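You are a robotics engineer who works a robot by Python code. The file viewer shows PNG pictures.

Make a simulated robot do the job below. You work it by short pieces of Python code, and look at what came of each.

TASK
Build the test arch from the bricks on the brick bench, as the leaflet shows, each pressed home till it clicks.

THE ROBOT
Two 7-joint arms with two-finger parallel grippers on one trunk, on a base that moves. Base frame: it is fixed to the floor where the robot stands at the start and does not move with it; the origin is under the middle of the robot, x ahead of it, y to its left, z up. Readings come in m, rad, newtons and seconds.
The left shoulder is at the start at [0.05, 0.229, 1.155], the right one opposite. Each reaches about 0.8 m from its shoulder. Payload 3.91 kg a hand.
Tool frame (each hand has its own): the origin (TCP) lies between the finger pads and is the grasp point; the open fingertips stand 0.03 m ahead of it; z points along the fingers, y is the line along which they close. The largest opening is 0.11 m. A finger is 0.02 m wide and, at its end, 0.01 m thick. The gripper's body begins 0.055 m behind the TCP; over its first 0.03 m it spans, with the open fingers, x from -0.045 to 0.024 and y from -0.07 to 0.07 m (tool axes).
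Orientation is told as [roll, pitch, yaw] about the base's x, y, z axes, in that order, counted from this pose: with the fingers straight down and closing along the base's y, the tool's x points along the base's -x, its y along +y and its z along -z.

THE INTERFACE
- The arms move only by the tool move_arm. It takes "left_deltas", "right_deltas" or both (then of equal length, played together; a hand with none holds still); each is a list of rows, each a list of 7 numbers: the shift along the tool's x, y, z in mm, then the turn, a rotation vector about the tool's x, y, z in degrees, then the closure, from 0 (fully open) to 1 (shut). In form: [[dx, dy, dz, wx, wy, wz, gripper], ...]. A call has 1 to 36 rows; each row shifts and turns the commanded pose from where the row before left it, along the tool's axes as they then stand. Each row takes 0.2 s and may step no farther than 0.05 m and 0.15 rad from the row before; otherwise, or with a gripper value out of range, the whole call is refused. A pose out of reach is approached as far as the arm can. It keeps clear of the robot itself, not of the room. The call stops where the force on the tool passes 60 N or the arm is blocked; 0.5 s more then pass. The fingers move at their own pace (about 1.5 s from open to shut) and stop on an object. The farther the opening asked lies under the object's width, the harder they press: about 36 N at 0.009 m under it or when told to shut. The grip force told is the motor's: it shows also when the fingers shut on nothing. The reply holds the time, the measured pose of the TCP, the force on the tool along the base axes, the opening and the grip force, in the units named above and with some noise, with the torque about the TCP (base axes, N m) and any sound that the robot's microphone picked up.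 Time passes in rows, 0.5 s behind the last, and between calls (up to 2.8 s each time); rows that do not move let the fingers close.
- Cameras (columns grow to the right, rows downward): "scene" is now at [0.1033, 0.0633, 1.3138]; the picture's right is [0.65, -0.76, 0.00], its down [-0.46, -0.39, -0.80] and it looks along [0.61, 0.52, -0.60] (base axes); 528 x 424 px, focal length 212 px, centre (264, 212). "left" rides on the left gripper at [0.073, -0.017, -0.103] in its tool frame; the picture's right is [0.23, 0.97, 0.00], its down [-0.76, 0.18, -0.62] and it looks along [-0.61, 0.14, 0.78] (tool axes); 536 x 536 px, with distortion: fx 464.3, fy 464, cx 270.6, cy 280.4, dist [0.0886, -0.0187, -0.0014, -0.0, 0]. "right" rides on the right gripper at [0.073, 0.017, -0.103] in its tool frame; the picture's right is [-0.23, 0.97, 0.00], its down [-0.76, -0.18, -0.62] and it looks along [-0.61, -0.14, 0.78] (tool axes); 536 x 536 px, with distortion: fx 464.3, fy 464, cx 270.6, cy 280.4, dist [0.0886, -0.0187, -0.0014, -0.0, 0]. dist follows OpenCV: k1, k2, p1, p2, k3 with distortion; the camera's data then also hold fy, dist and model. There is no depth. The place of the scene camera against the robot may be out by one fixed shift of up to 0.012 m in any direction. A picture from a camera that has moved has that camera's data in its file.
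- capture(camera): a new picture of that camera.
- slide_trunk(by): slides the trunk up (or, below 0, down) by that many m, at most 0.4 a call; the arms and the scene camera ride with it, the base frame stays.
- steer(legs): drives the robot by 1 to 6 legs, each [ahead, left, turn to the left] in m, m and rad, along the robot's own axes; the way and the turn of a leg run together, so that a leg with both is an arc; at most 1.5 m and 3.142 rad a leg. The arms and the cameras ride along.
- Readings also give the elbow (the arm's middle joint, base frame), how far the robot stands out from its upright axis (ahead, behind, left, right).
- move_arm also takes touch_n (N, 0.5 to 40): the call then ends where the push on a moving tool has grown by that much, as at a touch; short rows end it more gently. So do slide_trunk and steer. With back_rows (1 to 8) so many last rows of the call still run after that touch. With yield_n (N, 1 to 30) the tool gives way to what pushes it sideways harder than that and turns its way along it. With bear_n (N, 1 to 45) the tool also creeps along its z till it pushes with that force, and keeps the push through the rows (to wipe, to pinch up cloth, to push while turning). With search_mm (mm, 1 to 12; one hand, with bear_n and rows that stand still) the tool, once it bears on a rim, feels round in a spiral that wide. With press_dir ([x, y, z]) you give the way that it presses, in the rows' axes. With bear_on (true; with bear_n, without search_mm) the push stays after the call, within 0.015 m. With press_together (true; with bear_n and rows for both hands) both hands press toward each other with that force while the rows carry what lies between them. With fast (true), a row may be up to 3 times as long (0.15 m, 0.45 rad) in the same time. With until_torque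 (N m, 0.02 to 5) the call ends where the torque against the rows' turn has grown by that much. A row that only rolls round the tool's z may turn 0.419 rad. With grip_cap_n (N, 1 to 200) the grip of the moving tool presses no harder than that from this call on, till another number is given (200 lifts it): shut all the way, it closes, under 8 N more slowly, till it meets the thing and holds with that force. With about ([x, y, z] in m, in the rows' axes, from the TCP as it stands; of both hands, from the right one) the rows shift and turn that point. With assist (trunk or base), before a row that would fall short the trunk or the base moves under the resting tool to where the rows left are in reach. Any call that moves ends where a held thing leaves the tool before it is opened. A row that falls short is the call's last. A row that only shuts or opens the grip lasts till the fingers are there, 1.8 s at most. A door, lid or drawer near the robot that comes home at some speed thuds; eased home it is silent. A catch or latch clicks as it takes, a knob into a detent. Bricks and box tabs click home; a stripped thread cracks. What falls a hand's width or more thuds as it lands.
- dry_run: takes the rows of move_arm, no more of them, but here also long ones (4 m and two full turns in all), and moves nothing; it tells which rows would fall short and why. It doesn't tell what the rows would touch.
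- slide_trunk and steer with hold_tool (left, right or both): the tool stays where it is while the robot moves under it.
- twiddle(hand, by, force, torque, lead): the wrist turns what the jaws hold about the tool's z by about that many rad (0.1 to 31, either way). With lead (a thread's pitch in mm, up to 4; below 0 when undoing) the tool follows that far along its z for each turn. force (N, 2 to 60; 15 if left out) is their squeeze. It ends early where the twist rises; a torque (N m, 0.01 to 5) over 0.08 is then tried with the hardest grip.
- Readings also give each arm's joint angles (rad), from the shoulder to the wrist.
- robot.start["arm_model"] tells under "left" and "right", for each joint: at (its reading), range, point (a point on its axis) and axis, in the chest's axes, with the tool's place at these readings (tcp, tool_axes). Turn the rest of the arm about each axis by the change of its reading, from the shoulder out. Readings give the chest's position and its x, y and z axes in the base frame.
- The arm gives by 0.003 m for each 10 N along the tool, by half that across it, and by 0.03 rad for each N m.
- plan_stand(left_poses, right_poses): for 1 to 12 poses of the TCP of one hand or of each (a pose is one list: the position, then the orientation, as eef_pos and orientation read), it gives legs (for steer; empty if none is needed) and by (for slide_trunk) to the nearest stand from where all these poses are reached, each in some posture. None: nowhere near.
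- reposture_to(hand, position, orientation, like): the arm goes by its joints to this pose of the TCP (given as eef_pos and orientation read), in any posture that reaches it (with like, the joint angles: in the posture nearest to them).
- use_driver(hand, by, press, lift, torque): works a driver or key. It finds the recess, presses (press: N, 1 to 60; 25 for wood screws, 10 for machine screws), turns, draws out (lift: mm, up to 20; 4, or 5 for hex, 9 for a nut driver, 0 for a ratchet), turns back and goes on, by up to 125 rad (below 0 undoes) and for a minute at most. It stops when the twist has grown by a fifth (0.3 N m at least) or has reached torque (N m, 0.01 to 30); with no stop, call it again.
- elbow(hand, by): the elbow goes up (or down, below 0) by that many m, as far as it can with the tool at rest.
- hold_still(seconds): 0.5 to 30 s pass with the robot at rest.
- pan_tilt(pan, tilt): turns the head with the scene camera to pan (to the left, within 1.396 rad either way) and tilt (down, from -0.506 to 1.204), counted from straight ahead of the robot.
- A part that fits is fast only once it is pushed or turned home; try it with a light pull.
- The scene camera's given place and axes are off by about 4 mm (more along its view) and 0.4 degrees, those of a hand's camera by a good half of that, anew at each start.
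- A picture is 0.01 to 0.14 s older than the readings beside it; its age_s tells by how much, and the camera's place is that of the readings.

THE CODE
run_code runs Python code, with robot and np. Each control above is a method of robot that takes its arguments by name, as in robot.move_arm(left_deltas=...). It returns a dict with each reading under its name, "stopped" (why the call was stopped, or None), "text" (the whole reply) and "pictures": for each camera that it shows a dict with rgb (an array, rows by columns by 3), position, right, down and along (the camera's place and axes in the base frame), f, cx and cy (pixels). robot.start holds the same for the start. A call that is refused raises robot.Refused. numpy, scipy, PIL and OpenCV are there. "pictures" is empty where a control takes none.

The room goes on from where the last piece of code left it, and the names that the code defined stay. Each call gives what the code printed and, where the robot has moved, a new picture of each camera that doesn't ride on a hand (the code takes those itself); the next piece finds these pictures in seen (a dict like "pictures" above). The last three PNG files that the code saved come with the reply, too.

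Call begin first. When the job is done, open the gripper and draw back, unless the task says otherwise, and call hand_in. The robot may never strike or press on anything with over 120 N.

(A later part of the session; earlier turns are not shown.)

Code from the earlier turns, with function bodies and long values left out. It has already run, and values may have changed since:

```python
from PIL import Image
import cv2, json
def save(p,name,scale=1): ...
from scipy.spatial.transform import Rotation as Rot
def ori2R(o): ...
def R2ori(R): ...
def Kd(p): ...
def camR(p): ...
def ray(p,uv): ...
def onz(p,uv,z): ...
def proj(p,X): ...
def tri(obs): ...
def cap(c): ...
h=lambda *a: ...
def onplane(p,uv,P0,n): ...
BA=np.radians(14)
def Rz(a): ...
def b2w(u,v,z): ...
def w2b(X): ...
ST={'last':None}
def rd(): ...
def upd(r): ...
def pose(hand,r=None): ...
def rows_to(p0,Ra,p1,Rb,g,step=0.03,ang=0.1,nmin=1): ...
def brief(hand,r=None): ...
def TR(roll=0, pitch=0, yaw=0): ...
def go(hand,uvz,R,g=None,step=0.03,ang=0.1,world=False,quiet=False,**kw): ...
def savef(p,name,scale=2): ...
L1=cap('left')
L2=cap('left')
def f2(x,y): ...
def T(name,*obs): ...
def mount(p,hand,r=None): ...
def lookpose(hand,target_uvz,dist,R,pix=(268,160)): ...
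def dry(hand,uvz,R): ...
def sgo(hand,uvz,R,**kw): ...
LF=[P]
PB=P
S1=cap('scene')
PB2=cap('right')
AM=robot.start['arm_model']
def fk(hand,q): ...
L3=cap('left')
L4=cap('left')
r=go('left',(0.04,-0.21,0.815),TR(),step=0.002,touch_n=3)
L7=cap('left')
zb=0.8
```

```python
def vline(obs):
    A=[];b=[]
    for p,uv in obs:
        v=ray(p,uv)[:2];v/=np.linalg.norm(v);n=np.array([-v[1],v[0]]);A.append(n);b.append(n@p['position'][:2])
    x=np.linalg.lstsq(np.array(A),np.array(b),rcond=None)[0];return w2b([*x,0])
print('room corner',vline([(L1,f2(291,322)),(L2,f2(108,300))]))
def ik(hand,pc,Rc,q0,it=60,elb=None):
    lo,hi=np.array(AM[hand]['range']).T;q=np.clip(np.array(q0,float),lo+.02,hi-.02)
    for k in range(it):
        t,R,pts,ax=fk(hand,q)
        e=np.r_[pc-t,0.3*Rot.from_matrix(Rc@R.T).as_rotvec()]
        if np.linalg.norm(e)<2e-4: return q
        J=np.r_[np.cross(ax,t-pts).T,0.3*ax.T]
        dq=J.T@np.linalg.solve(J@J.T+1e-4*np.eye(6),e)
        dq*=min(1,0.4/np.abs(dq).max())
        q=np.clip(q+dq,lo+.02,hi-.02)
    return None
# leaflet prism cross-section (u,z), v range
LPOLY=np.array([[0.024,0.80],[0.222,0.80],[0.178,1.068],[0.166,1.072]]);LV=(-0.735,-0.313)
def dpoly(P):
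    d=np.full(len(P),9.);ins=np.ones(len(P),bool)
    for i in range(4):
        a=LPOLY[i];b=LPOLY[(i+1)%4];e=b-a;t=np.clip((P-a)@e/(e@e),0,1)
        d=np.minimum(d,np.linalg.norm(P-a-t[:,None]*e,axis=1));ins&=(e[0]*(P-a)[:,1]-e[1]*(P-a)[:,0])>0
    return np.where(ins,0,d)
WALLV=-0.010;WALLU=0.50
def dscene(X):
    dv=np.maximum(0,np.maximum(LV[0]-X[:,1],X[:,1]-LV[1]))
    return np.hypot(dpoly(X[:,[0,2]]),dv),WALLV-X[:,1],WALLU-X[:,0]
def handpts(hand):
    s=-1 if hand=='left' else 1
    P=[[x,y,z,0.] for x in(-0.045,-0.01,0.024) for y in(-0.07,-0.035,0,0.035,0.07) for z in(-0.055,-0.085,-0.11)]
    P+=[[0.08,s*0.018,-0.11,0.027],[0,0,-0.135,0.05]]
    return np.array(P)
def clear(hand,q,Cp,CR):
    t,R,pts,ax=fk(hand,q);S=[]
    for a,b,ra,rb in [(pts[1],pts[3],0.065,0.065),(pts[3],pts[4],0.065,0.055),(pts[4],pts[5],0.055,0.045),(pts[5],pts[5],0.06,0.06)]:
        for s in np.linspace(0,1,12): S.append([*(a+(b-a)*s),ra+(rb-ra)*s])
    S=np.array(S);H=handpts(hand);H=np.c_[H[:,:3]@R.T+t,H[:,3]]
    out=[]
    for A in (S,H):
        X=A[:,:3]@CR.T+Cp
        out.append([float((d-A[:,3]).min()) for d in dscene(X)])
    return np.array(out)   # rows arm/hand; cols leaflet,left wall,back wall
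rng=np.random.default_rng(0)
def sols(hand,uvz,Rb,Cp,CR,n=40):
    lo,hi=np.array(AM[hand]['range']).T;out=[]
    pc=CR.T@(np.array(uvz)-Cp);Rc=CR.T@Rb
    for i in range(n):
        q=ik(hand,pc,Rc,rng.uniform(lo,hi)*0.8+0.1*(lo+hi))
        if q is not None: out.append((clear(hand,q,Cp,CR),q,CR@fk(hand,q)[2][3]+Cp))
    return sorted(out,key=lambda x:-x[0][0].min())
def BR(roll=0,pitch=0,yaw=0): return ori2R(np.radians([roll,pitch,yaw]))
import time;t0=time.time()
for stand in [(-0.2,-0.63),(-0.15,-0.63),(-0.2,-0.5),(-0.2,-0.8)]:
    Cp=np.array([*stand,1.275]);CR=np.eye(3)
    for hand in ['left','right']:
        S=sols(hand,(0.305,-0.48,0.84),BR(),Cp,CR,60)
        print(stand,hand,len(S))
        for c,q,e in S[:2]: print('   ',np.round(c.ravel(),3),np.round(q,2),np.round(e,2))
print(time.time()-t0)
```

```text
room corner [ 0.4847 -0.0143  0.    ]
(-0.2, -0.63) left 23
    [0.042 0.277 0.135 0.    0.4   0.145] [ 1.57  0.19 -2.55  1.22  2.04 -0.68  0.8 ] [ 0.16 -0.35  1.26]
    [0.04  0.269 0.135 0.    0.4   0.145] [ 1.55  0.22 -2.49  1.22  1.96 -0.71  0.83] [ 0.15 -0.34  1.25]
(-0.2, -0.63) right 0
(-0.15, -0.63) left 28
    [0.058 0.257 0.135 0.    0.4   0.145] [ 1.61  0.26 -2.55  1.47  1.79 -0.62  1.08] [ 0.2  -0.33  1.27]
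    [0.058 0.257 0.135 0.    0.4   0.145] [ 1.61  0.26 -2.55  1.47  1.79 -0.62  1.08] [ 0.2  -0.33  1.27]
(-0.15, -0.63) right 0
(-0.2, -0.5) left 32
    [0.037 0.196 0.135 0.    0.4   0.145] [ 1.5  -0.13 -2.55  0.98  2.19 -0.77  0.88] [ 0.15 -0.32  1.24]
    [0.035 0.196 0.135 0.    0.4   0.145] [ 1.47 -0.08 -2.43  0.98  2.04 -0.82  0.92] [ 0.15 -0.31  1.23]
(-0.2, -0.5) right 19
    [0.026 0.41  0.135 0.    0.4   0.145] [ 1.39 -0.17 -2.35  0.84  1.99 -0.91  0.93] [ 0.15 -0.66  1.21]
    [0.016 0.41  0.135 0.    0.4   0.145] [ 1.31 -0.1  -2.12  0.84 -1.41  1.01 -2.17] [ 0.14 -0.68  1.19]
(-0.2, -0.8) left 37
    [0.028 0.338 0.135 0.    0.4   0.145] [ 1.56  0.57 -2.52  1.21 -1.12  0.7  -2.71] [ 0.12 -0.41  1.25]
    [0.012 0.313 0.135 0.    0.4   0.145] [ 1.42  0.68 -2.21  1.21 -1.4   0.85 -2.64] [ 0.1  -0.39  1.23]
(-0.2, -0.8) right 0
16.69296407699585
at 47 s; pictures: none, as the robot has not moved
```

```python
LPOLY=np.array([[0.022,0.80],[0.036,0.80],[0.180,1.066],[0.166,1.073]]);WALLV=-0.018;WALLU=0.485
upd(robot.slide_trunk(by=0.10));print(ST['last']['chest position'],ST['last']['trunk travel left (down, up)'])
R=ori2R(np.radians([0,-15,110]))
q=w2b([0.22,-0.42,1.02]);print(q,dry('right',q,R))
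```

```text
[-0.0003, -0.0003, 1.2784] [-0.498, 0.005]
[-0.3529 -1.1055  1.02  ] right hand would fall short: row 6, 7, 8, 9, 10, 11, 12, 13 (row 6: joint 7 at its end (1 is at the shoulder); short by 0.018 m and 0.087 rad; another posture of the arm reaches the last pose; with assist the robot looks for a place from which the rows are in reach)
at 49 s; pictures: scene
```

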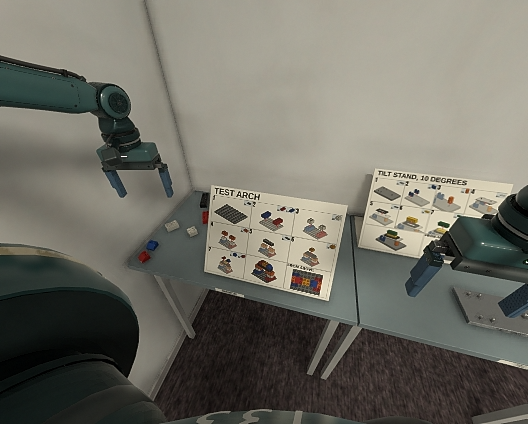

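```python
for rr,yy,pos in [(50,0,[0.15,-0.42,1.0]),(40,20,[0.2,-0.40,1.0]),(35,30,[0.25,-0.38,1.0])]:
    R=Rz(np.radians(yy))@Rot.from_euler('x',rr,degrees=True).as_matrix()@ori2R(np.radians([0,20,0]))
    q=w2b(pos);t=dry('right',q,R);print(t)
    if 'every row' in t:
        sgo('right',q,R);PS=cap('right');savef(PS,'a.png');break
```

```text
right hand would fall short: row 10, 11 (row 10: joint 6, 7 at its end (1 is at the shoulder); short by 0.041 m and 0.087 rad; another posture of the arm reaches the last pose; with assist the robot looks for a place from which the rows are in reach)
right hand would fall short: row 8, 9, 10 (row 8: joint 7 at its end (1 is at the shoulder); short by 0.031 m and 0.07 rad; another posture of the arm reaches the last pose; with assist the robot looks for a place from which the rows are in reach)
right hand would fall short: row 8, 9 (row 8: joint 6, 7 at its end (1 is at the shoulder); short by 0.027 m and 0.07 rad; another posture of the arm reaches the last pose; with assist the robot looks for a place from which the rows are in reach)
at 49 s; pictures: scene
```

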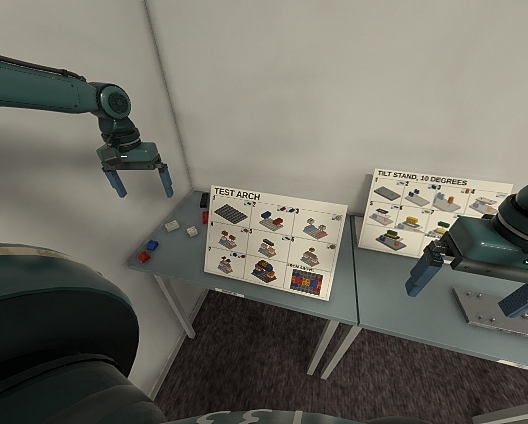

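```python
for rr,pp,yy,pos in [(45,30,-20,[0.22,-0.36,1.02]),(35,35,-10,[0.25,-0.33,1.02]),(25,45,-10,[0.27,-0.28,1.02]),(20,55,0,[0.28,-0.22,1.0])]:
    R=Rot.from_euler('x',rr,degrees=True).as_matrix()@Rot.from_euler('y',pp,degrees=True).as_matrix()@ori2R(np.radians([0,0,yy]))
    q=w2b(pos);t=dry('right',q,R);print(t)
    if 'every row' in t:
        sgo('right',q,R);PS=cap('right');savef(PS,'a.png');print(PS['position']);break
```

```text
every row is in reach
right bench [-0.3378 -1.0465  1.0257] ori [41.5 34.9 -7.7] F [0.1, 0.2, 0.5] T [0.0, 0.02, -0.03] w 0.11 gf 0.0 elb [-0.545 -1.179  1.267] q [1.667, 1.63, -2.119, 1.904, -0.908, 1.58, -2.887] STOP: None {}
[ 0.2177 -0.4154  1.1396]
at 52 s; pictures: scene, a.png
```

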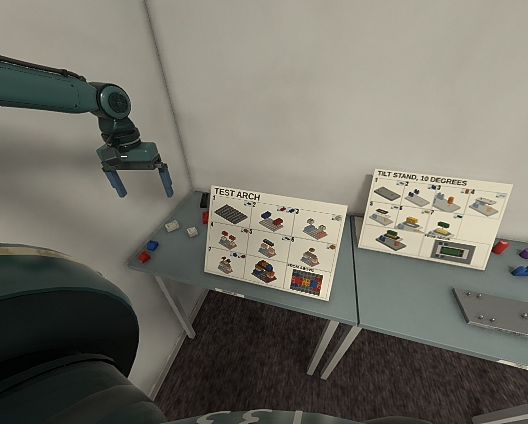

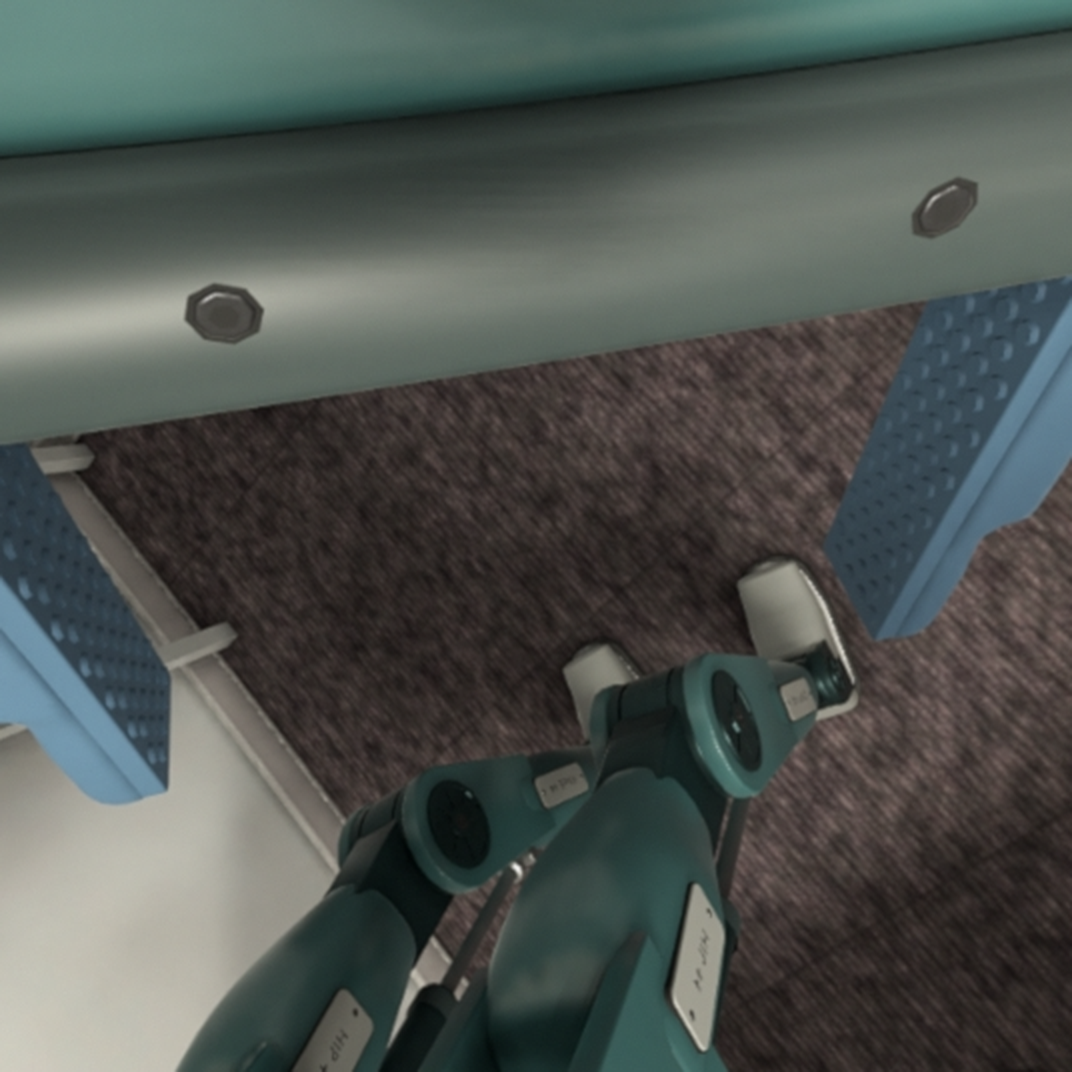

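```python
def TW(name,*obs):
    X,e=tri([(p,f2(*uv)) for p,uv in obs]); print(name,X,e); return X
TW('R knee inner/top of thigh shell',(PS,(640,768)),(PB2,(418,570)),(PB,(500,905)))
TW('L thigh tip',(PS,(360,888)),(PB,(115,910)))
for uv in [(600,700),(560,835),(500,925),(490,1000),(640,935),(570,1065)]:
    print(uv,[np.round(onplane(PS,f2(*uv),np.array([0,y,0]),np.array([0,1,0.])),3) for y in(-0.08,-0.13,-0.19)])
for uv in [(170,838),(420,700),(450,885),(430,1010),(150,1025)]:
    print(uv,[np.round(onz(PB2,f2(*uv),z),3) for z in(0.7,0.8,0.9,1.0)])
```

```text
R knee inner/top of thigh shell [ 0.0703 -0.1324  0.5716] [array([-0.1, -0.6]), array([-0.8, -0.7]), array([0.7, 1.3])]
L thigh tip [0.0643 0.1415 0.5604] [array([-0. , -0.3]), array([-0.1,  0.4])]
(600, 700) [array([ 0.106, -0.08 ,  0.471]), array([ 0.122, -0.13 ,  0.571]), array([ 0.142, -0.19 ,  0.691])]
(560, 835) [array([ 0.062, -0.08 ,  0.614]), array([ 0.085, -0.13 ,  0.692]), array([ 0.113, -0.19 ,  0.786])]
(500, 925) [array([ 0.057, -0.08 ,  0.709]), array([ 0.081, -0.13 ,  0.773]), array([ 0.11, -0.19,  0.85])]
(490, 1000) [array([ 0.037, -0.08 ,  0.744]), array([ 0.064, -0.13 ,  0.803]), array([ 0.096, -0.19 ,  0.873])]
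(640, 935) [array([-0.026, -0.08 ,  0.583]), array([ 0.01 , -0.13 ,  0.666]), array([ 0.054, -0.19 ,  0.765])]
(570, 1065) [array([-0.023, -0.08 ,  0.709]), array([ 0.013, -0.13 ,  0.773]), array([ 0.056, -0.19 ,  0.85 ])]
(170, 838) [array([-0.066,  0.032,  0.7  ]), array([0.02 , 0.017, 0.8  ]), array([0.106, 0.002, 0.9  ]), array([ 0.192, -0.012,  1.   ])]
(420, 700) [array([ 0.037, -0.124,  0.7  ]), array([ 0.104, -0.109,  0.8  ]), array([ 0.17 , -0.095,  0.9  ]), array([ 0.237, -0.08 ,  1.   ])]
(450, 885) [array([-0.121, -0.16 ,  0.7  ]), array([-0.025, -0.138,  0.8  ]), array([ 0.071, -0.117,  0.9  ]), array([ 0.168, -0.096,  1.   ])]
(430, 1010) [array([-0.241, -0.156,  0.7  ]), array([-0.122, -0.135,  0.8  ]), array([-0.003, -0.115,  0.9  ]), array([ 0.116, -0.094,  1.   ])]
(150, 1025) [array([-0.228,  0.044,  0.7  ]), array([-0.112,  0.027,  0.8  ]), array([0.005, 0.01 , 0.9  ]), array([ 0.121, -0.007,  1.   ])]
at 52 s; pictures: none, as the robot has not moved
```

```python
def ik3(hand,pc,Rc,q0,q3,it=40):
    lo,hi=np.array(AM[hand]['range']).T;q=np.array(q0,float);q[2]=q3;idx=[0,1,3,4,5,6]
    for k in range(it):
        t,R,pts,ax=fk(hand,q)
        e=np.r_[pc-t,0.3*Rot.from_matrix(Rc@R.T).as_rotvec()]
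        if np.linalg.norm(e)<1e-4:
            return q if ((q>lo+0.01)&(q<hi-0.01)).all() else None
        J=np.r_[np.cross(ax,t-pts).T,0.3*ax.T][:,idx]
        dq=J.T@np.linalg.solve(J@J.T+1e-5*np.eye(6),e)
        dq*=min(1,0.3/np.abs(dq).max());q[idx]+=dq
    return None
def sweep(hand,uvz,Rb,Cp,CR,seed,q3s=(-2.55,-2.4,-2.2,-2.0,-1.7,-1.4)):
    pc=CR.T@(np.array(uvz)-Cp);Rc=CR.T@Rb
    for q3 in q3s:
        q=ik3(hand,pc,Rc,seed,q3)
        if q is None: print('   ',q3,None);continue
        print('   ',np.round(clear(hand,q,Cp,CR).ravel(),3),np.round(q,2),np.round(CR@fk(hand,q)[2][3]+Cp,2))
seedB=np.array([1.6,0.3,-2.4,1.4,1.8,-0.7,0.5])
for stand in [(-0.15,-0.60),(-0.15,-0.68)]:
  Cp=np.array([*stand,1.278]);CR=np.eye(3);print('STAND',stand)
  for n,uvz,yaw in [('plateR',(0.30,-0.53,0.843),-90),('plateL',(0.31,-0.43,0.843),-90),('orange',(0.43,-0.52,0.836),-20),('black',(0.394,-0.132,0.836),0),('white',(0.185,-0.18,0.836),30)]:
    print(n);sweep('left',uvz,BR(0,0,yaw),Cp,CR,seedB,(-2.55,-2.3,-2.0,-1.6))
```

```text
STAND (-0.15, -0.6)
plateR
    [0.057 0.288 0.125 0.097 0.405 0.115] [ 1.6   0.04 -2.55  1.38  1.89 -0.63 -0.41] [ 0.21 -0.37  1.27]
    [0.051 0.247 0.125 0.097 0.405 0.115] [ 1.48  0.18 -2.3   1.38  1.62 -0.82 -0.35] [ 0.21 -0.33  1.24]
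    [0.033 0.215 0.125 0.097 0.405 0.115] [ 1.3   0.29 -2.    1.38  1.38 -1.04 -0.37] [ 0.19 -0.3   1.19]
    [-0.02   0.2    0.125  0.097  0.405  0.115] [ 1.04  0.35 -1.6   1.38  1.11 -1.28 -0.46] [ 0.16 -0.28  1.13]
plateL
    [0.06  0.205 0.115 0.106 0.305 0.105] [ 1.61  0.31 -2.55  1.46  1.8  -0.62 -0.55] [ 0.2  -0.29  1.27]
    [0.05  0.17  0.115 0.106 0.305 0.105] [ 1.49  0.44 -2.3   1.46  1.57 -0.8  -0.52] [ 0.18 -0.25  1.24]
    [0.028 0.144 0.115 0.106 0.305 0.105] [ 1.31  0.54 -2.    1.46  1.38 -1.   -0.55] [ 0.16 -0.23  1.2 ]
    [-0.006  0.131  0.115  0.106  0.305  0.105] [ 1.05  0.59 -1.6   1.46  1.16 -1.22 -0.62] [ 0.13 -0.21  1.14]
orange
    [ 0.044  0.288 -0.005  0.178  0.428 -0.011] [ 1.3  -0.14 -2.55  0.41  2.39 -0.98  0.08] [ 0.19 -0.42  1.18]
    [ 0.037  0.288 -0.005  0.178  0.428 -0.011] [ 1.27 -0.1  -2.3   0.41  2.12 -1.03  0.12] [ 0.19 -0.42  1.17]
    [ 0.026  0.288 -0.005  0.178  0.428 -0.011] [ 1.21 -0.07 -2.    0.41  1.8  -1.08  0.15] [ 0.19 -0.41  1.16]
    [ 0.009  0.288 -0.005  0.178  0.428 -0.011] [ 1.13 -0.05 -1.6   0.41  1.39 -1.17  0.15] [ 0.18 -0.41  1.15]
black
    [0.082 0.054 0.031 0.212 0.044 0.041] [ 1.3   0.54 -2.55  0.45  2.59 -0.94 -0.32] [ 0.16 -0.22  1.19]
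    [0.083 0.054 0.031 0.212 0.044 0.041] [ 1.26  0.58 -2.3   0.45  2.34 -0.98 -0.27] [ 0.15 -0.21  1.18]
    [0.082 0.054 0.031 0.212 0.044 0.041] [ 1.2   0.61 -2.    0.45  2.05 -1.03 -0.23] [ 0.14 -0.21  1.17]
    [0.076 0.054 0.031 0.212 0.044 0.041] [ 1.11  0.63 -1.6   0.45  1.69 -1.1  -0.2 ] [ 0.13 -0.21  1.16]
white
    [0.075 0.006 0.24  0.051 0.079 0.226] [ 1.62  1.17 -2.55  1.73  1.38 -0.65  1.16] [ 0.03 -0.09  1.27]
    [ 0.075 -0.001  0.24   0.051  0.079  0.226] [ 1.44  1.25 -2.3   1.73  1.33 -0.74  1.13] [ 0.01 -0.08  1.25]
    [ 0.075 -0.005  0.24   0.051  0.079  0.226] [ 1.2   1.29 -2.    1.73  1.28 -0.83  1.1 ] [-0.01 -0.08  1.23]
    [ 0.075 -0.007  0.24   0.051  0.079  0.226] [ 0.87  1.31 -1.6   1.73  1.23 -0.92  1.06] [-0.03 -0.08  1.21]
STAND (-0.15, -0.68)
plateR
    [0.055 0.298 0.125 0.097 0.405 0.115] [ 1.62  0.26 -2.55  1.49  1.76 -0.62 -0.47] [ 0.2  -0.38  1.28]
    [0.046 0.26  0.125 0.097 0.405 0.115] [ 1.49  0.4  -2.3   1.49  1.54 -0.81 -0.44] [ 0.19 -0.34  1.24]
    [0.026 0.232 0.125 0.097 0.405 0.115] [ 1.31  0.51 -2.    1.49  1.35 -1.01 -0.48] [ 0.17 -0.32  1.2 ]
    [-0.017  0.219  0.125  0.097  0.405  0.115] [ 1.04  0.56 -1.6   1.49  1.13 -1.24 -0.56] [ 0.14 -0.3   1.14]
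plateL
    [0.053 0.226 0.115 0.106 0.305 0.105] [ 1.62  0.51 -2.55  1.48  1.77 -0.63 -0.73] [ 0.18 -0.31  1.27]
    [0.04  0.197 0.115 0.106 0.305 0.105] [ 1.49  0.63 -2.3   1.48  1.57 -0.79 -0.7 ] [ 0.16 -0.28  1.24]
    [0.02  0.176 0.115 0.106 0.305 0.105] [ 1.31  0.72 -2.    1.48  1.4  -0.96 -0.72] [ 0.13 -0.26  1.21]
    [-0.012  0.167  0.115  0.106  0.305  0.105] [ 1.05  0.77 -1.6   1.48  1.21 -1.16 -0.78] [ 0.11 -0.25  1.16]
orange
    [ 0.071  0.36  -0.005  0.178  0.428 -0.011] [ 1.39  0.06 -2.55  0.65  2.36 -0.88  0.04] [ 0.2  -0.44  1.21]
    [ 0.059  0.345 -0.005  0.178  0.428 -0.011] [ 1.34  0.12 -2.3   0.65  2.08 -0.94  0.1 ] [ 0.2  -0.43  1.19]
    [ 0.039  0.332 -0.005  0.178  0.428 -0.011] [ 1.26  0.17 -2.    0.65  1.77 -1.04  0.14] [ 0.19 -0.42  1.18]
    [ 0.01   0.325 -0.005  0.178  0.428 -0.011] [ 1.14  0.2  -1.6   0.65  1.39 -1.16  0.14] [ 0.18 -0.41  1.15]
black
    -2.55 None
    -2.3 None
    -2.0 None
    -1.6 None
white
    [0.075 0.076 0.24  0.051 0.079 0.226] [ 1.62  1.26 -2.55  1.53  1.64 -0.64  0.75] [ 0.01 -0.16  1.27]
    [0.075 0.071 0.24  0.051 0.079 0.226] [ 1.44  1.32 -2.3   1.53  1.56 -0.71  0.75] [-0.01 -0.15  1.25]
    [0.075 0.069 0.24  0.051 0.079 0.226] [ 1.2   1.35 -2.    1.53  1.5  -0.78  0.75] [-0.02 -0.15  1.24]
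    [0.075 0.068 0.24  0.051 0.079 0.226] [ 0.87  1.37 -1.6   1.53  1.43 -0.85  0.74] [-0.04 -0.15  1.23]
at 52 s; pictures: none, as the robot has not moved
```

```python
def chest(r=None):
    r=r or ST['last']
    return w2b(r['chest position']),Rz(-BA)@np.array(r['chest axes']).T
def cnow(hand): 
    Cp,CR=chest();return clear(hand,ST['last'][hand+'_joint angles'],Cp,CR)
def pathclear(hand,q0,q1,n=15):
    Cp,CR=chest();C=[];Z=[]
    for s in np.linspace(0,1,n):
        q=np.array(q0)*(1-s)+np.array(q1)*s;C.append(clear(hand,q,Cp,CR));Z.append(CR@fk(hand,q)[0]+Cp)
    return np.min(C,0),np.array(Z)
sgo('right',w2b([0.27,-0.33,1.15]),ori2R([0,0,-0.2]))
sgo('left',(-0.03,-0.38,1.22),TR(0,0,0))
Cp,CR=chest()
tgt=np.array([-0.05,-0.5,1.23]);Rb=BR(0,0,-14)
q=ik3('left',CR.T@(tgt-Cp),CR.T@Rb,[1.9,0.5,-1.7,1.8,1.5,-1.5,1.2],-1.9);print(q)
c,Z=pathclear('left',ST['last']['left_joint angles'],q);print(c);print(Z)
```

```text
right bench [-0.2817 -1.0322  1.1451] ori [  0.3   0.1 -25.3] F [0.1, -0.4, 0.0] T [0.0, -0.03, -0.03] w 0.11 gf 0.0 elb [-0.537 -1.184  1.278] q [1.927, 1.6, -1.658, 2.423, -1.37, 1.752, -2.1] STOP: None {}
left bench [-0.0288 -0.3792  1.2206] ori [-0.2 -0.3  0.2] F [-0.6, 0.6, -0.7] T [0.0, 0.0, 0.0] w 0.1102 gf 0.0 elb [-0.272 -0.218  1.482] q [-0.061, 2.304, 0.073, 2.011, 2.251, -1.271, 0.634] STOP: None {}
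[ 2.2655  1.0122 -1.9     2.0558  2.0099 -1.6475  1.    ]
[[0.274  0.0464 0.4477]
 [0.2046 0.2012 0.4659]]
[[-0.0308 -0.3788  1.2199]
 [-0.0383 -0.3511  1.2225]
 [-0.0462 -0.3337  1.2179]
 [-0.0524 -0.3269  1.2087]
 [-0.0558 -0.3303  1.1977]
 [-0.0565 -0.3425  1.1874]
 [-0.0552 -0.3617  1.1799]
 [-0.0533 -0.3855  1.1761]
 [-0.0515 -0.4114  1.1763]
 [-0.0507 -0.4371  1.1799]
 [-0.051  -0.4603  1.1862]
 [-0.0518 -0.4794  1.1944]
 [-0.0523 -0.4929  1.2042]
 [-0.0519 -0.4999  1.2158]
 [-0.05   -0.5     1.23  ]]
at 57 s; pictures: scene
```

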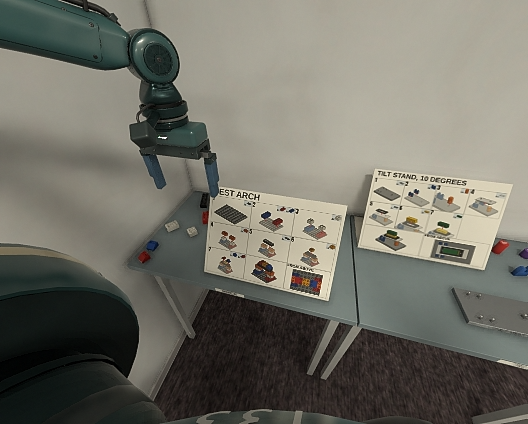

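```python
def repo(hand,uvz,Rb,q):
    r=upd(robot.reposture_to(hand=hand,position=[float(x) for x in b2w(*uvz)],orientation=[float(x) for x in R2ori(Rz(BA)@Rb)],like=[float(x) for x in q]))
    brief(hand);print('clear',np.round(cnow(hand).ravel(),3));return r
r=repo('left',tgt,Rb,q);print(r['text'][-300:])
def base(r=None):
    r=r or ST['last'];x,y,a=r['robot x, y, heading'];return np.r_[w2b([x,y,0])[:2],np.degrees(a-BA)]
print(base())
```

```text
left bench [-0.0507 -0.4997  1.2294] ori [ -0.1   0.1 -14. ] F [0.0, 0.6, -0.5] T [0.0, -0.02, -0.01] w 0.1102 gf 0.1 elb [-0.16  -0.222  1.376] q [2.194, 1.028, -1.81, 2.061, 1.991, -1.689, 1.018] STOP: None {}
clear [0.35  0.139 0.475 0.264 0.408 0.475]
elbow: [0.0609, -0.5375, 1.2776]
trunk travel left (down, up): [-0.498, 0.005]
robot x, y, heading: [0.0004, -0.0002, 0.002]
stands out: [0.414, 0.295, 0.55, 0.602]
chest position: [-0.0005, -0.0001, 1.2784]
chest axes: [[1.0, 0.0, 0.0], [0.0, 1.0, 0.0], [0.0, 0.0, 1.0]]
head pan, tilt: [0.499, 0.7]
[ -0.4644  -0.645  -13.8854]
at 61 s; pictures: scene
```

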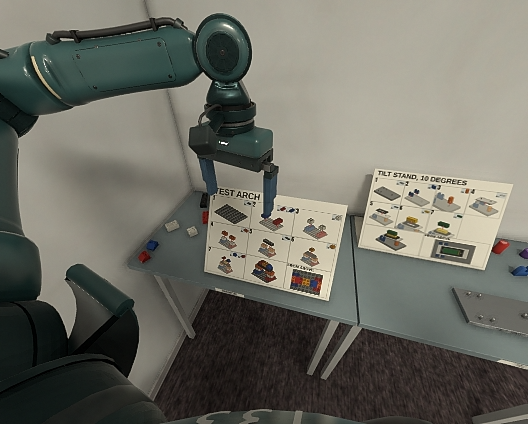

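```python
def stand(u,v,hd=0,**kw):
    b=base();a=np.radians(b[2]);d=np.array([u,v])-b[:2]
    dl=np.array([[np.cos(a),np.sin(a)],[-np.sin(a),np.cos(a)]])@d
    da=np.radians(hd)-a
    legs=[[float(dl[0]),float(dl[1]),0.]] if np.linalg.norm(dl)>0.003 else []
    if abs(da)>0.01: legs.append([0.,0.,float(da)])
    r=upd(robot.steer(legs=legs,**kw));print('base',base(),r['stopped']);return r
r=stand(-0.28,-0.67,0)
brief('left');brief('right');print(cnow('left'))
```

```text
base [-0.2848 -0.6692 -1.1657] None
left bench [ 0.0918 -0.4364  1.2309] ori [-0.1  0.3 -1.3] F [0.3, -0.8, -0.1] T [0.02, 0.02, 0.05] w 0.1102 gf 0.1 elb [-0.075 -0.189  1.379] q [2.192, 1.03, -1.808, 2.061, 1.991, -1.688, 1.018] STOP: None {}
right bench [-0.0169 -1.0084  1.1447] ori [  0.2   0.2 -12.7] F [-1.3, 0.3, -0.5] T [-0.04, -0.01, -0.04] w 0.11 gf 0.1 elb [-0.232 -1.21   1.278] q [2.145, 1.602, -1.885, 2.424, -1.381, 1.752, -2.1] STOP: None {}
[[0.295  0.1061 0.3336]
 [0.2137 0.3475 0.3438]]
at 64 s; pictures: scene
```

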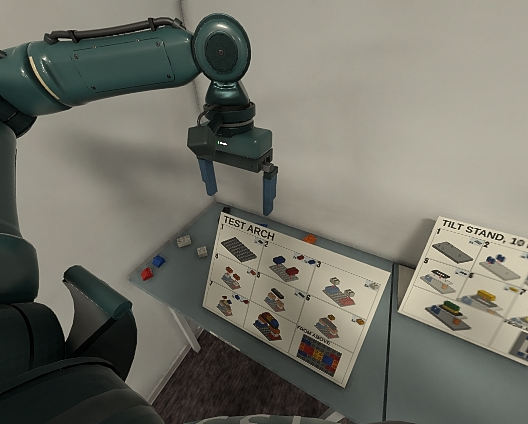

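```python
def overlay(p,pts,name,flip=True,scale=2):
    im=cv2.resize(p['rgb'],None,fx=scale,fy=scale,interpolation=cv2.INTER_CUBIC)
    for X in pts:
        uv=(proj(p,b2w(*X))+0.5)*scale-0.5
        if np.abs(uv).max()<5000: cv2.drawMarker(im,(int(round(uv[0])),int(round(uv[1]))),(0,255,0),cv2.MARKER_CROSS,10,1)
    if flip: im=im[::-1,::-1]
    Image.fromarray(np.ascontiguousarray(im)).save(name)
KP=[(0.174,-0.314,1.0706),(0.4299,-0.5186,0.824),(0.4017,-0.3071,0.824),(0.3611,-0.2072,0.824),(0.2807,-0.1969,0.824),(0.1845,-0.1808,0.824)]
L8=cap('left');overlay(L8,KP,'a.png')
r=stand(-0.155,-0.67,0,touch_n=10)
brief('left');print(cnow('left'))
L9=cap('left');overlay(L9,KP,'b.png')
```

```text
base [-0.2419 -0.6711 -1.223 ] stopped in leg 1: the robot was blocked (the scanner: something stands in the base's way); the commanded pose is now the measured one
left bench [ 0.1294 -0.4384  1.2293] ori [-0.1  0.3 -1.3] F [0.5, 0.2, 0.2] T [0.01, -0.02, -0.01] w 0.1102 gf 0.0 elb [-0.035 -0.19   1.378] q [2.192, 1.03, -1.808, 2.059, 1.991, -1.689, 1.018] STOP: stopped in leg 1: the robot was blocked (the scanner: something stands in the base's way); the commanded pose is now the measured one {}
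[[0.2893 0.1083 0.2968]
 [0.2122 0.3496 0.3069]]
at 67 s; pictures: scene, a.png, b.png
```

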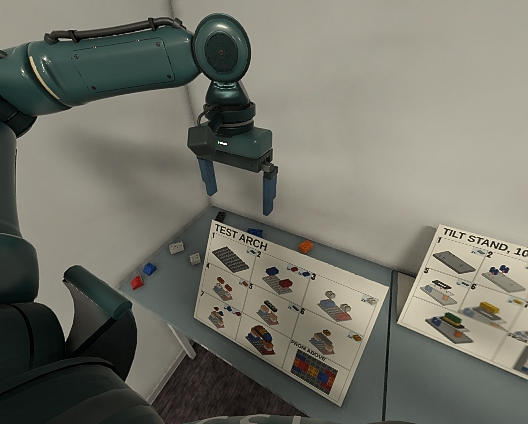

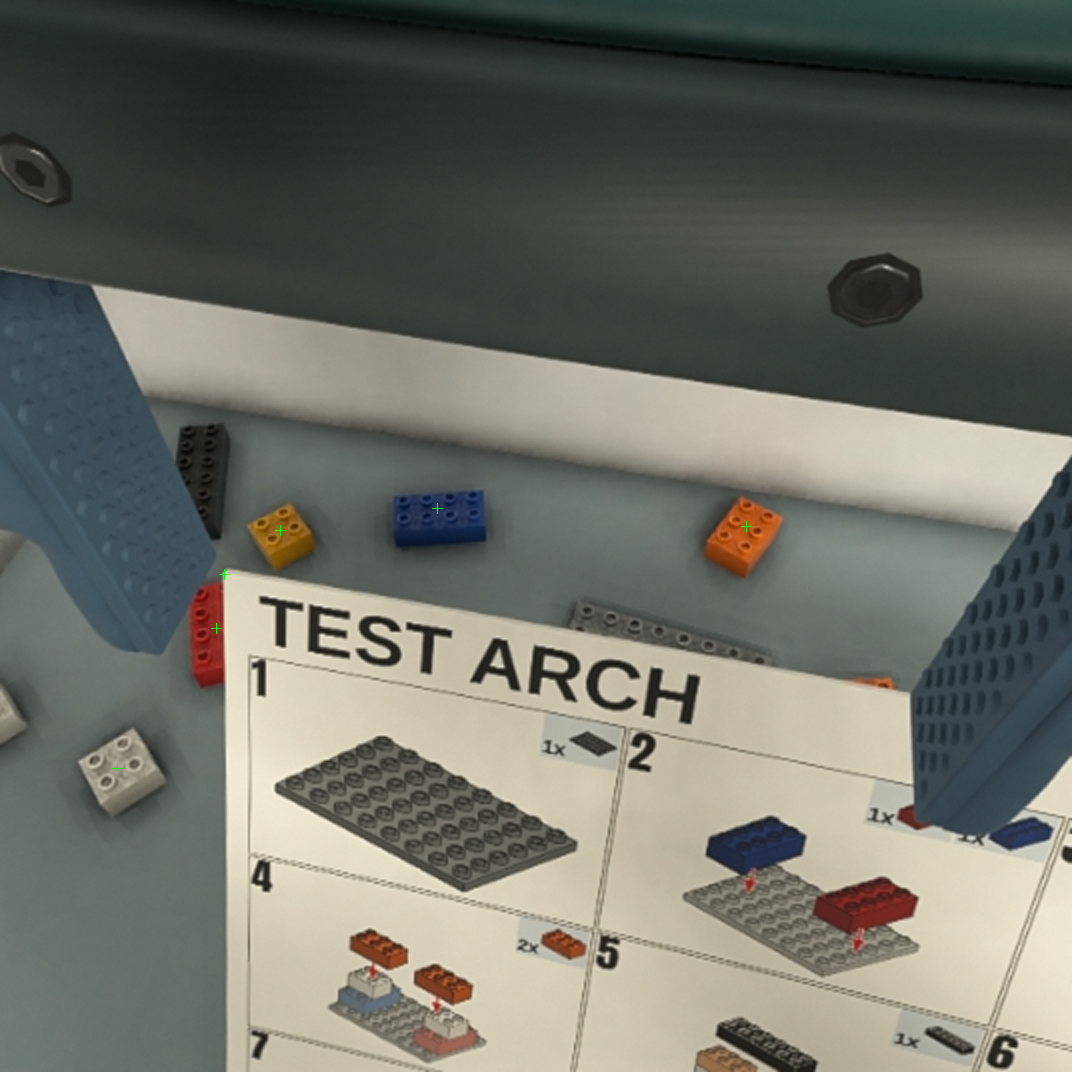

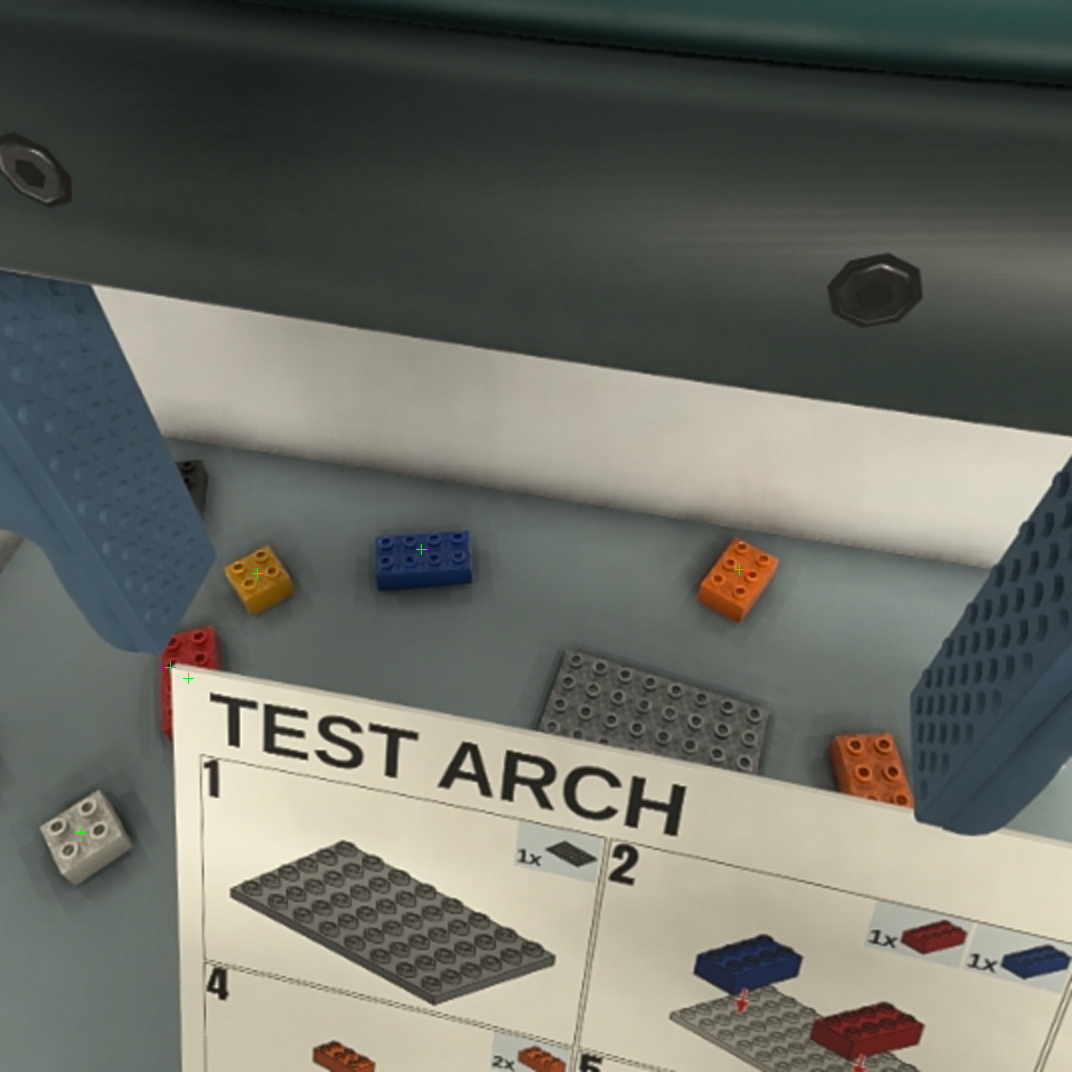

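```python
print(ST['last']['text'][-700:])
Cp,CR=chest()
sweep('left',(0.25,-0.60,1.18),BR(0,12,-10),Cp,CR,ST['last']['left_joint angles'])
print(dry('left',(0.25,-0.60,1.18),TR(0,12,-10)))
sgo('left',(0.25,-0.60,1.18),TR(0,12,-10));print(cnow('left'))
L10=cap('left');savef(L10,'a.png')
```

```text
ight_orientation: [0.004, 0.001, 0.023]
right_contact_force: [-0.4, -0.4, 0.3]
right_torque: [0.02, 0.02, -0.02]
right_gripper_width: 0.11
right_gripper_force: 0.1
right_joint angles: [2.145, 1.604, -1.885, 2.424, -1.381, 1.752, -2.1]
right_elbow: [0.3987, -0.4839, 1.2758]
trunk travel left (down, up): [-0.498, 0.005]
robot x, y, heading: [0.2226, 0.0283, 0.223]
stands out: [0.415, 0.295, 0.55, 0.602]
chest position: [0.2196, 0.027, 1.2778]
chest axes: [[0.9755, 0.2202, 0.0], [-0.2202, 0.9755, 0.0], [0.0, 0.0, 1.0]]
head pan, tilt: [0.499, 0.7]
stops so far: 1
stopped in leg 1: the robot was blocked (the scanner: something stands in the base's way); the commanded pose is now the measured one
    [0.258 0.361 0.136 0.176 0.511 0.157] [ 2.29  0.04 -2.55  1.28  2.73 -1.35  0.42] [ 0.05 -0.45  1.47]
    [0.258 0.343 0.136 0.176 0.511 0.157] [ 2.22  0.12 -2.4   1.28  2.57 -1.4   0.52] [ 0.07 -0.43  1.45]
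    [0.258 0.318 0.136 0.176 0.511 0.157] [ 2.12  0.21 -2.2   1.28  2.38 -1.49  0.63] [ 0.08 -0.4   1.43]
    [0.258 0.301 0.136 0.176 0.511 0.157] [ 2.01  0.27 -2.    1.28  2.21 -1.59  0.72] [ 0.09 -0.38  1.4 ]
    [0.222 0.288 0.136 0.176 0.511 0.157] [ 1.83  0.32 -1.7   1.28  1.97 -1.75  0.81] [ 0.1  -0.37  1.35]
    [0.172 0.289 0.136 0.176 0.511 0.157] [ 1.65  0.32 -1.4   1.28  1.75 -1.92  0.86] [ 0.11 -0.37  1.3 ]
every row is in reach
left bench [ 0.2483 -0.6006  1.1835] ori [  0.1  12.  -10. ] F [0.1, -0.8, -0.2] T [-0.02, 0.01, 0.01] w 0.1102 gf 0.0 elb [ 0.097 -0.372  1.371] q [1.895, 0.311, -1.796, 1.286, 2.049, -1.693, 0.791] STOP: None {}
[[0.2391 0.2902 0.1376]
 [0.179  0.5118 0.1586]]
at 69 s; pictures: scene, a.png
```

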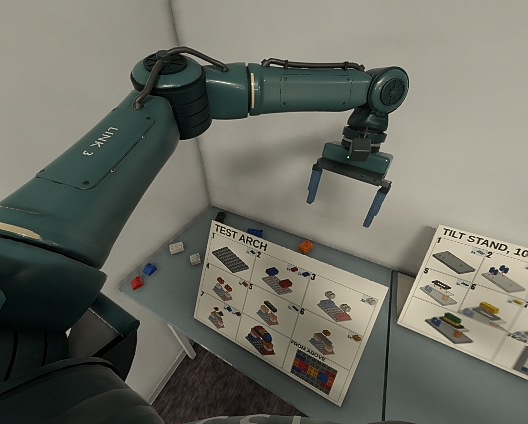

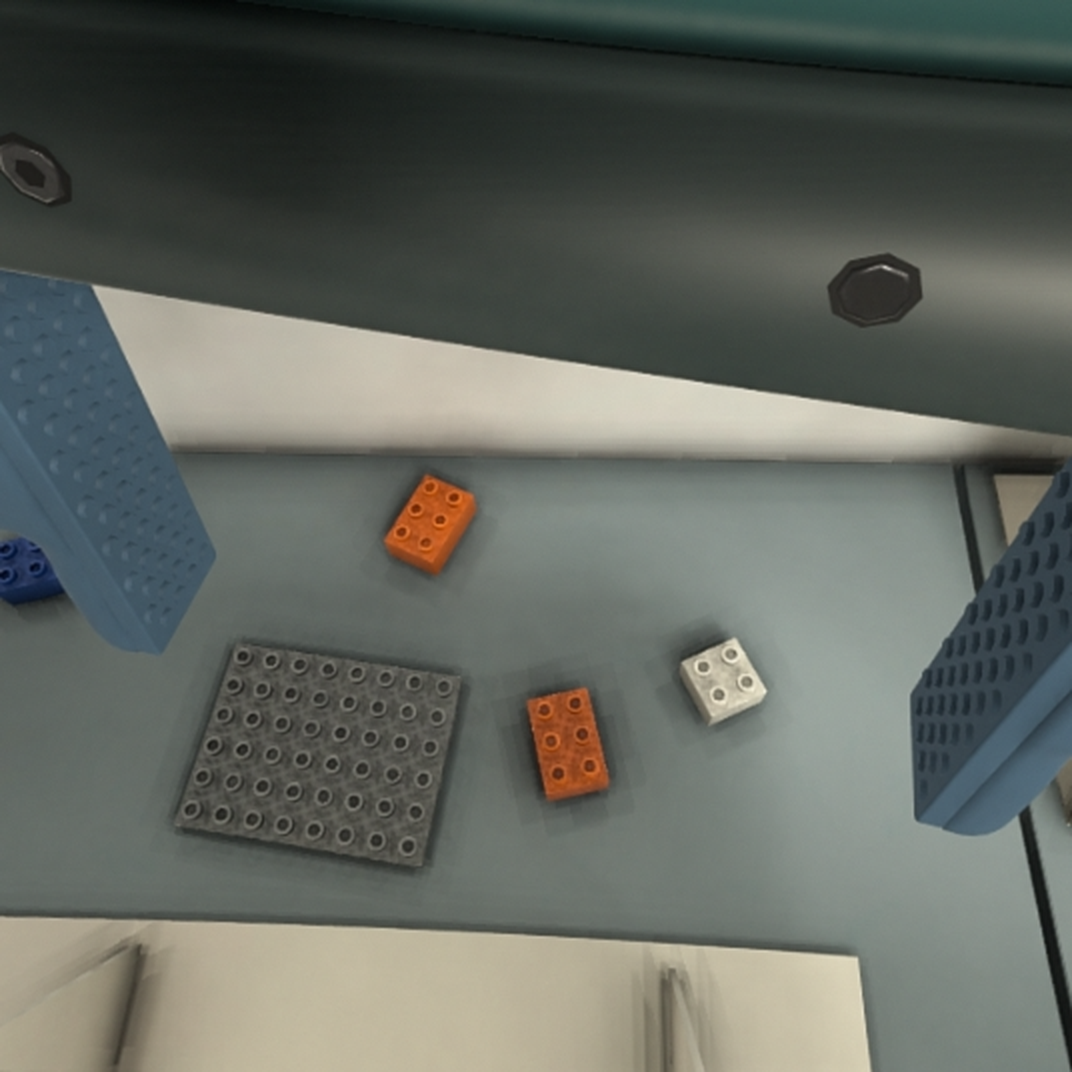

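```python
for n,uv in [('orange1',(428,515)),('orange2',(567,738)),('white',(724,674))]: print(n,w2b(onz(L10,f2(*uv),0.824)))
for uv in [(236,642),(461,675),(423,865),(177,823)]: print('plate',w2b(onz(L10,f2(*uv),0.806)))
for uv in [(200,452),(950,463),(0,915),(858,956),(140,945),(672,970)]: print('edge',w2b(onz(L10,f2(*uv),0.80)))
r=stand(-0.28,-0.67,base()[2])
r=stand(-0.28,-0.48,0)
brief('left');brief('right');print(cnow('left'),cnow('right'))
```

```text
orange1 [ 0.4289 -0.5141  0.824 ]
orange2 [ 0.3048 -0.5977  0.824 ]
white [ 0.3411 -0.6777  0.824 ]
plate [ 0.3561 -0.4109  0.806 ]
plate [ 0.3408 -0.5385  0.806 ]
plate [ 0.2446 -0.5279  0.806 ]
plate [ 0.2603 -0.4005  0.806 ]
edge [ 0.4814 -0.3613  0.8   ]
edge [ 0.483  -0.8182  0.8   ]
edge [ 0.2172 -0.3215  0.8   ]
edge [ 0.2168 -0.7353  0.8   ]
edge [ 0.2057 -0.3936  0.8   ]
edge [ 0.2055 -0.6495  0.8   ]
base [-0.283  -0.67   -1.3376] None
base [-0.2767 -0.4759  0.1521] None
left bench [ 0.2101 -0.392   1.1822] ori [ 0.2 11.9 -8.3] F [-0.5, -0.2, -0.4] T [0.0, -0.01, 0.0] w 0.1102 gf 0.1 elb [ 0.056 -0.165  1.37 ] q [1.895, 0.316, -1.796, 1.293, 2.047, -1.689, 0.792] STOP: None {}
right bench [-0.007  -0.8067  1.1462] ori [  0.1   0.1 -11.1] F [-0.9, 0.0, -1.4] T [-0.01, 0.0, -0.02] w 0.11 gf 0.1 elb [-0.215 -1.015  1.277] q [2.143, 1.604, -1.887, 2.426, -1.384, 1.751, -2.1] STOP: None {}
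[[0.2478 0.0845 0.1749]
 [0.1706 0.3024 0.1961]] [[0.2625 0.622  0.4304]
 [0.1722 0.716  0.433 ]]
at 73 s; pictures: scene
```

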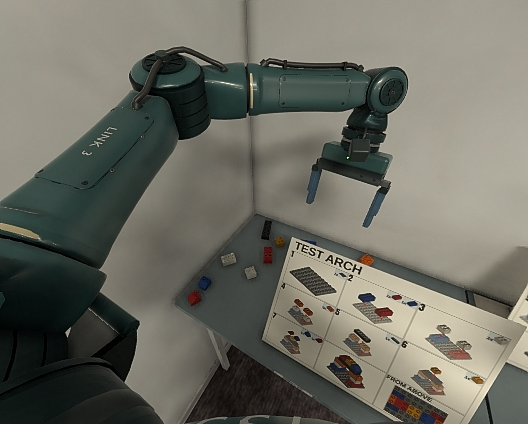

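```python
r=stand(-0.16,-0.476,0.15,touch_n=10)
brief('left');brief('right');print(cnow('left'),cnow('right'))
```

```text
base [-0.1763 -0.4721  0.3239] stopped in leg 1: the robot was blocked (the scanner: something stands in the base's way); the commanded pose is now the measured one
left bench [ 0.3098 -0.3932  1.1835] ori [ 0.1 11.9 -8.4] F [-0.1, -0.3, -0.2] T [0.04, -0.02, 0.0] w 0.1102 gf 0.1 elb [ 0.157 -0.169  1.369] q [1.895, 0.316, -1.796, 1.293, 2.047, -1.689, 0.792] STOP: stopped in leg 1: the robot was blocked (the scanner: something stands in the base's way); the commanded pose is now the measured one {}
right bench [ 0.0941 -0.8069  1.1451] ori [  0.2   0.1 -11.3] F [-0.3, 0.4, -0.3] T [-0.03, -0.01, -0.03] w 0.11 gf 0.0 elb [-0.116 -1.017  1.28 ] q [2.143, 1.604, -1.887, 2.426, -1.384, 1.751, -2.1] STOP: stopped in leg 1: the robot was blocked (the scanner: something stands in the base's way); the commanded pose is now the measured one {}
[[0.2442 0.0857 0.0746]
 [0.2061 0.304  0.0958]] [[0.2217 0.6224 0.3312]
 [0.1287 0.717  0.3337]]
at 79 s; pictures: scene
```

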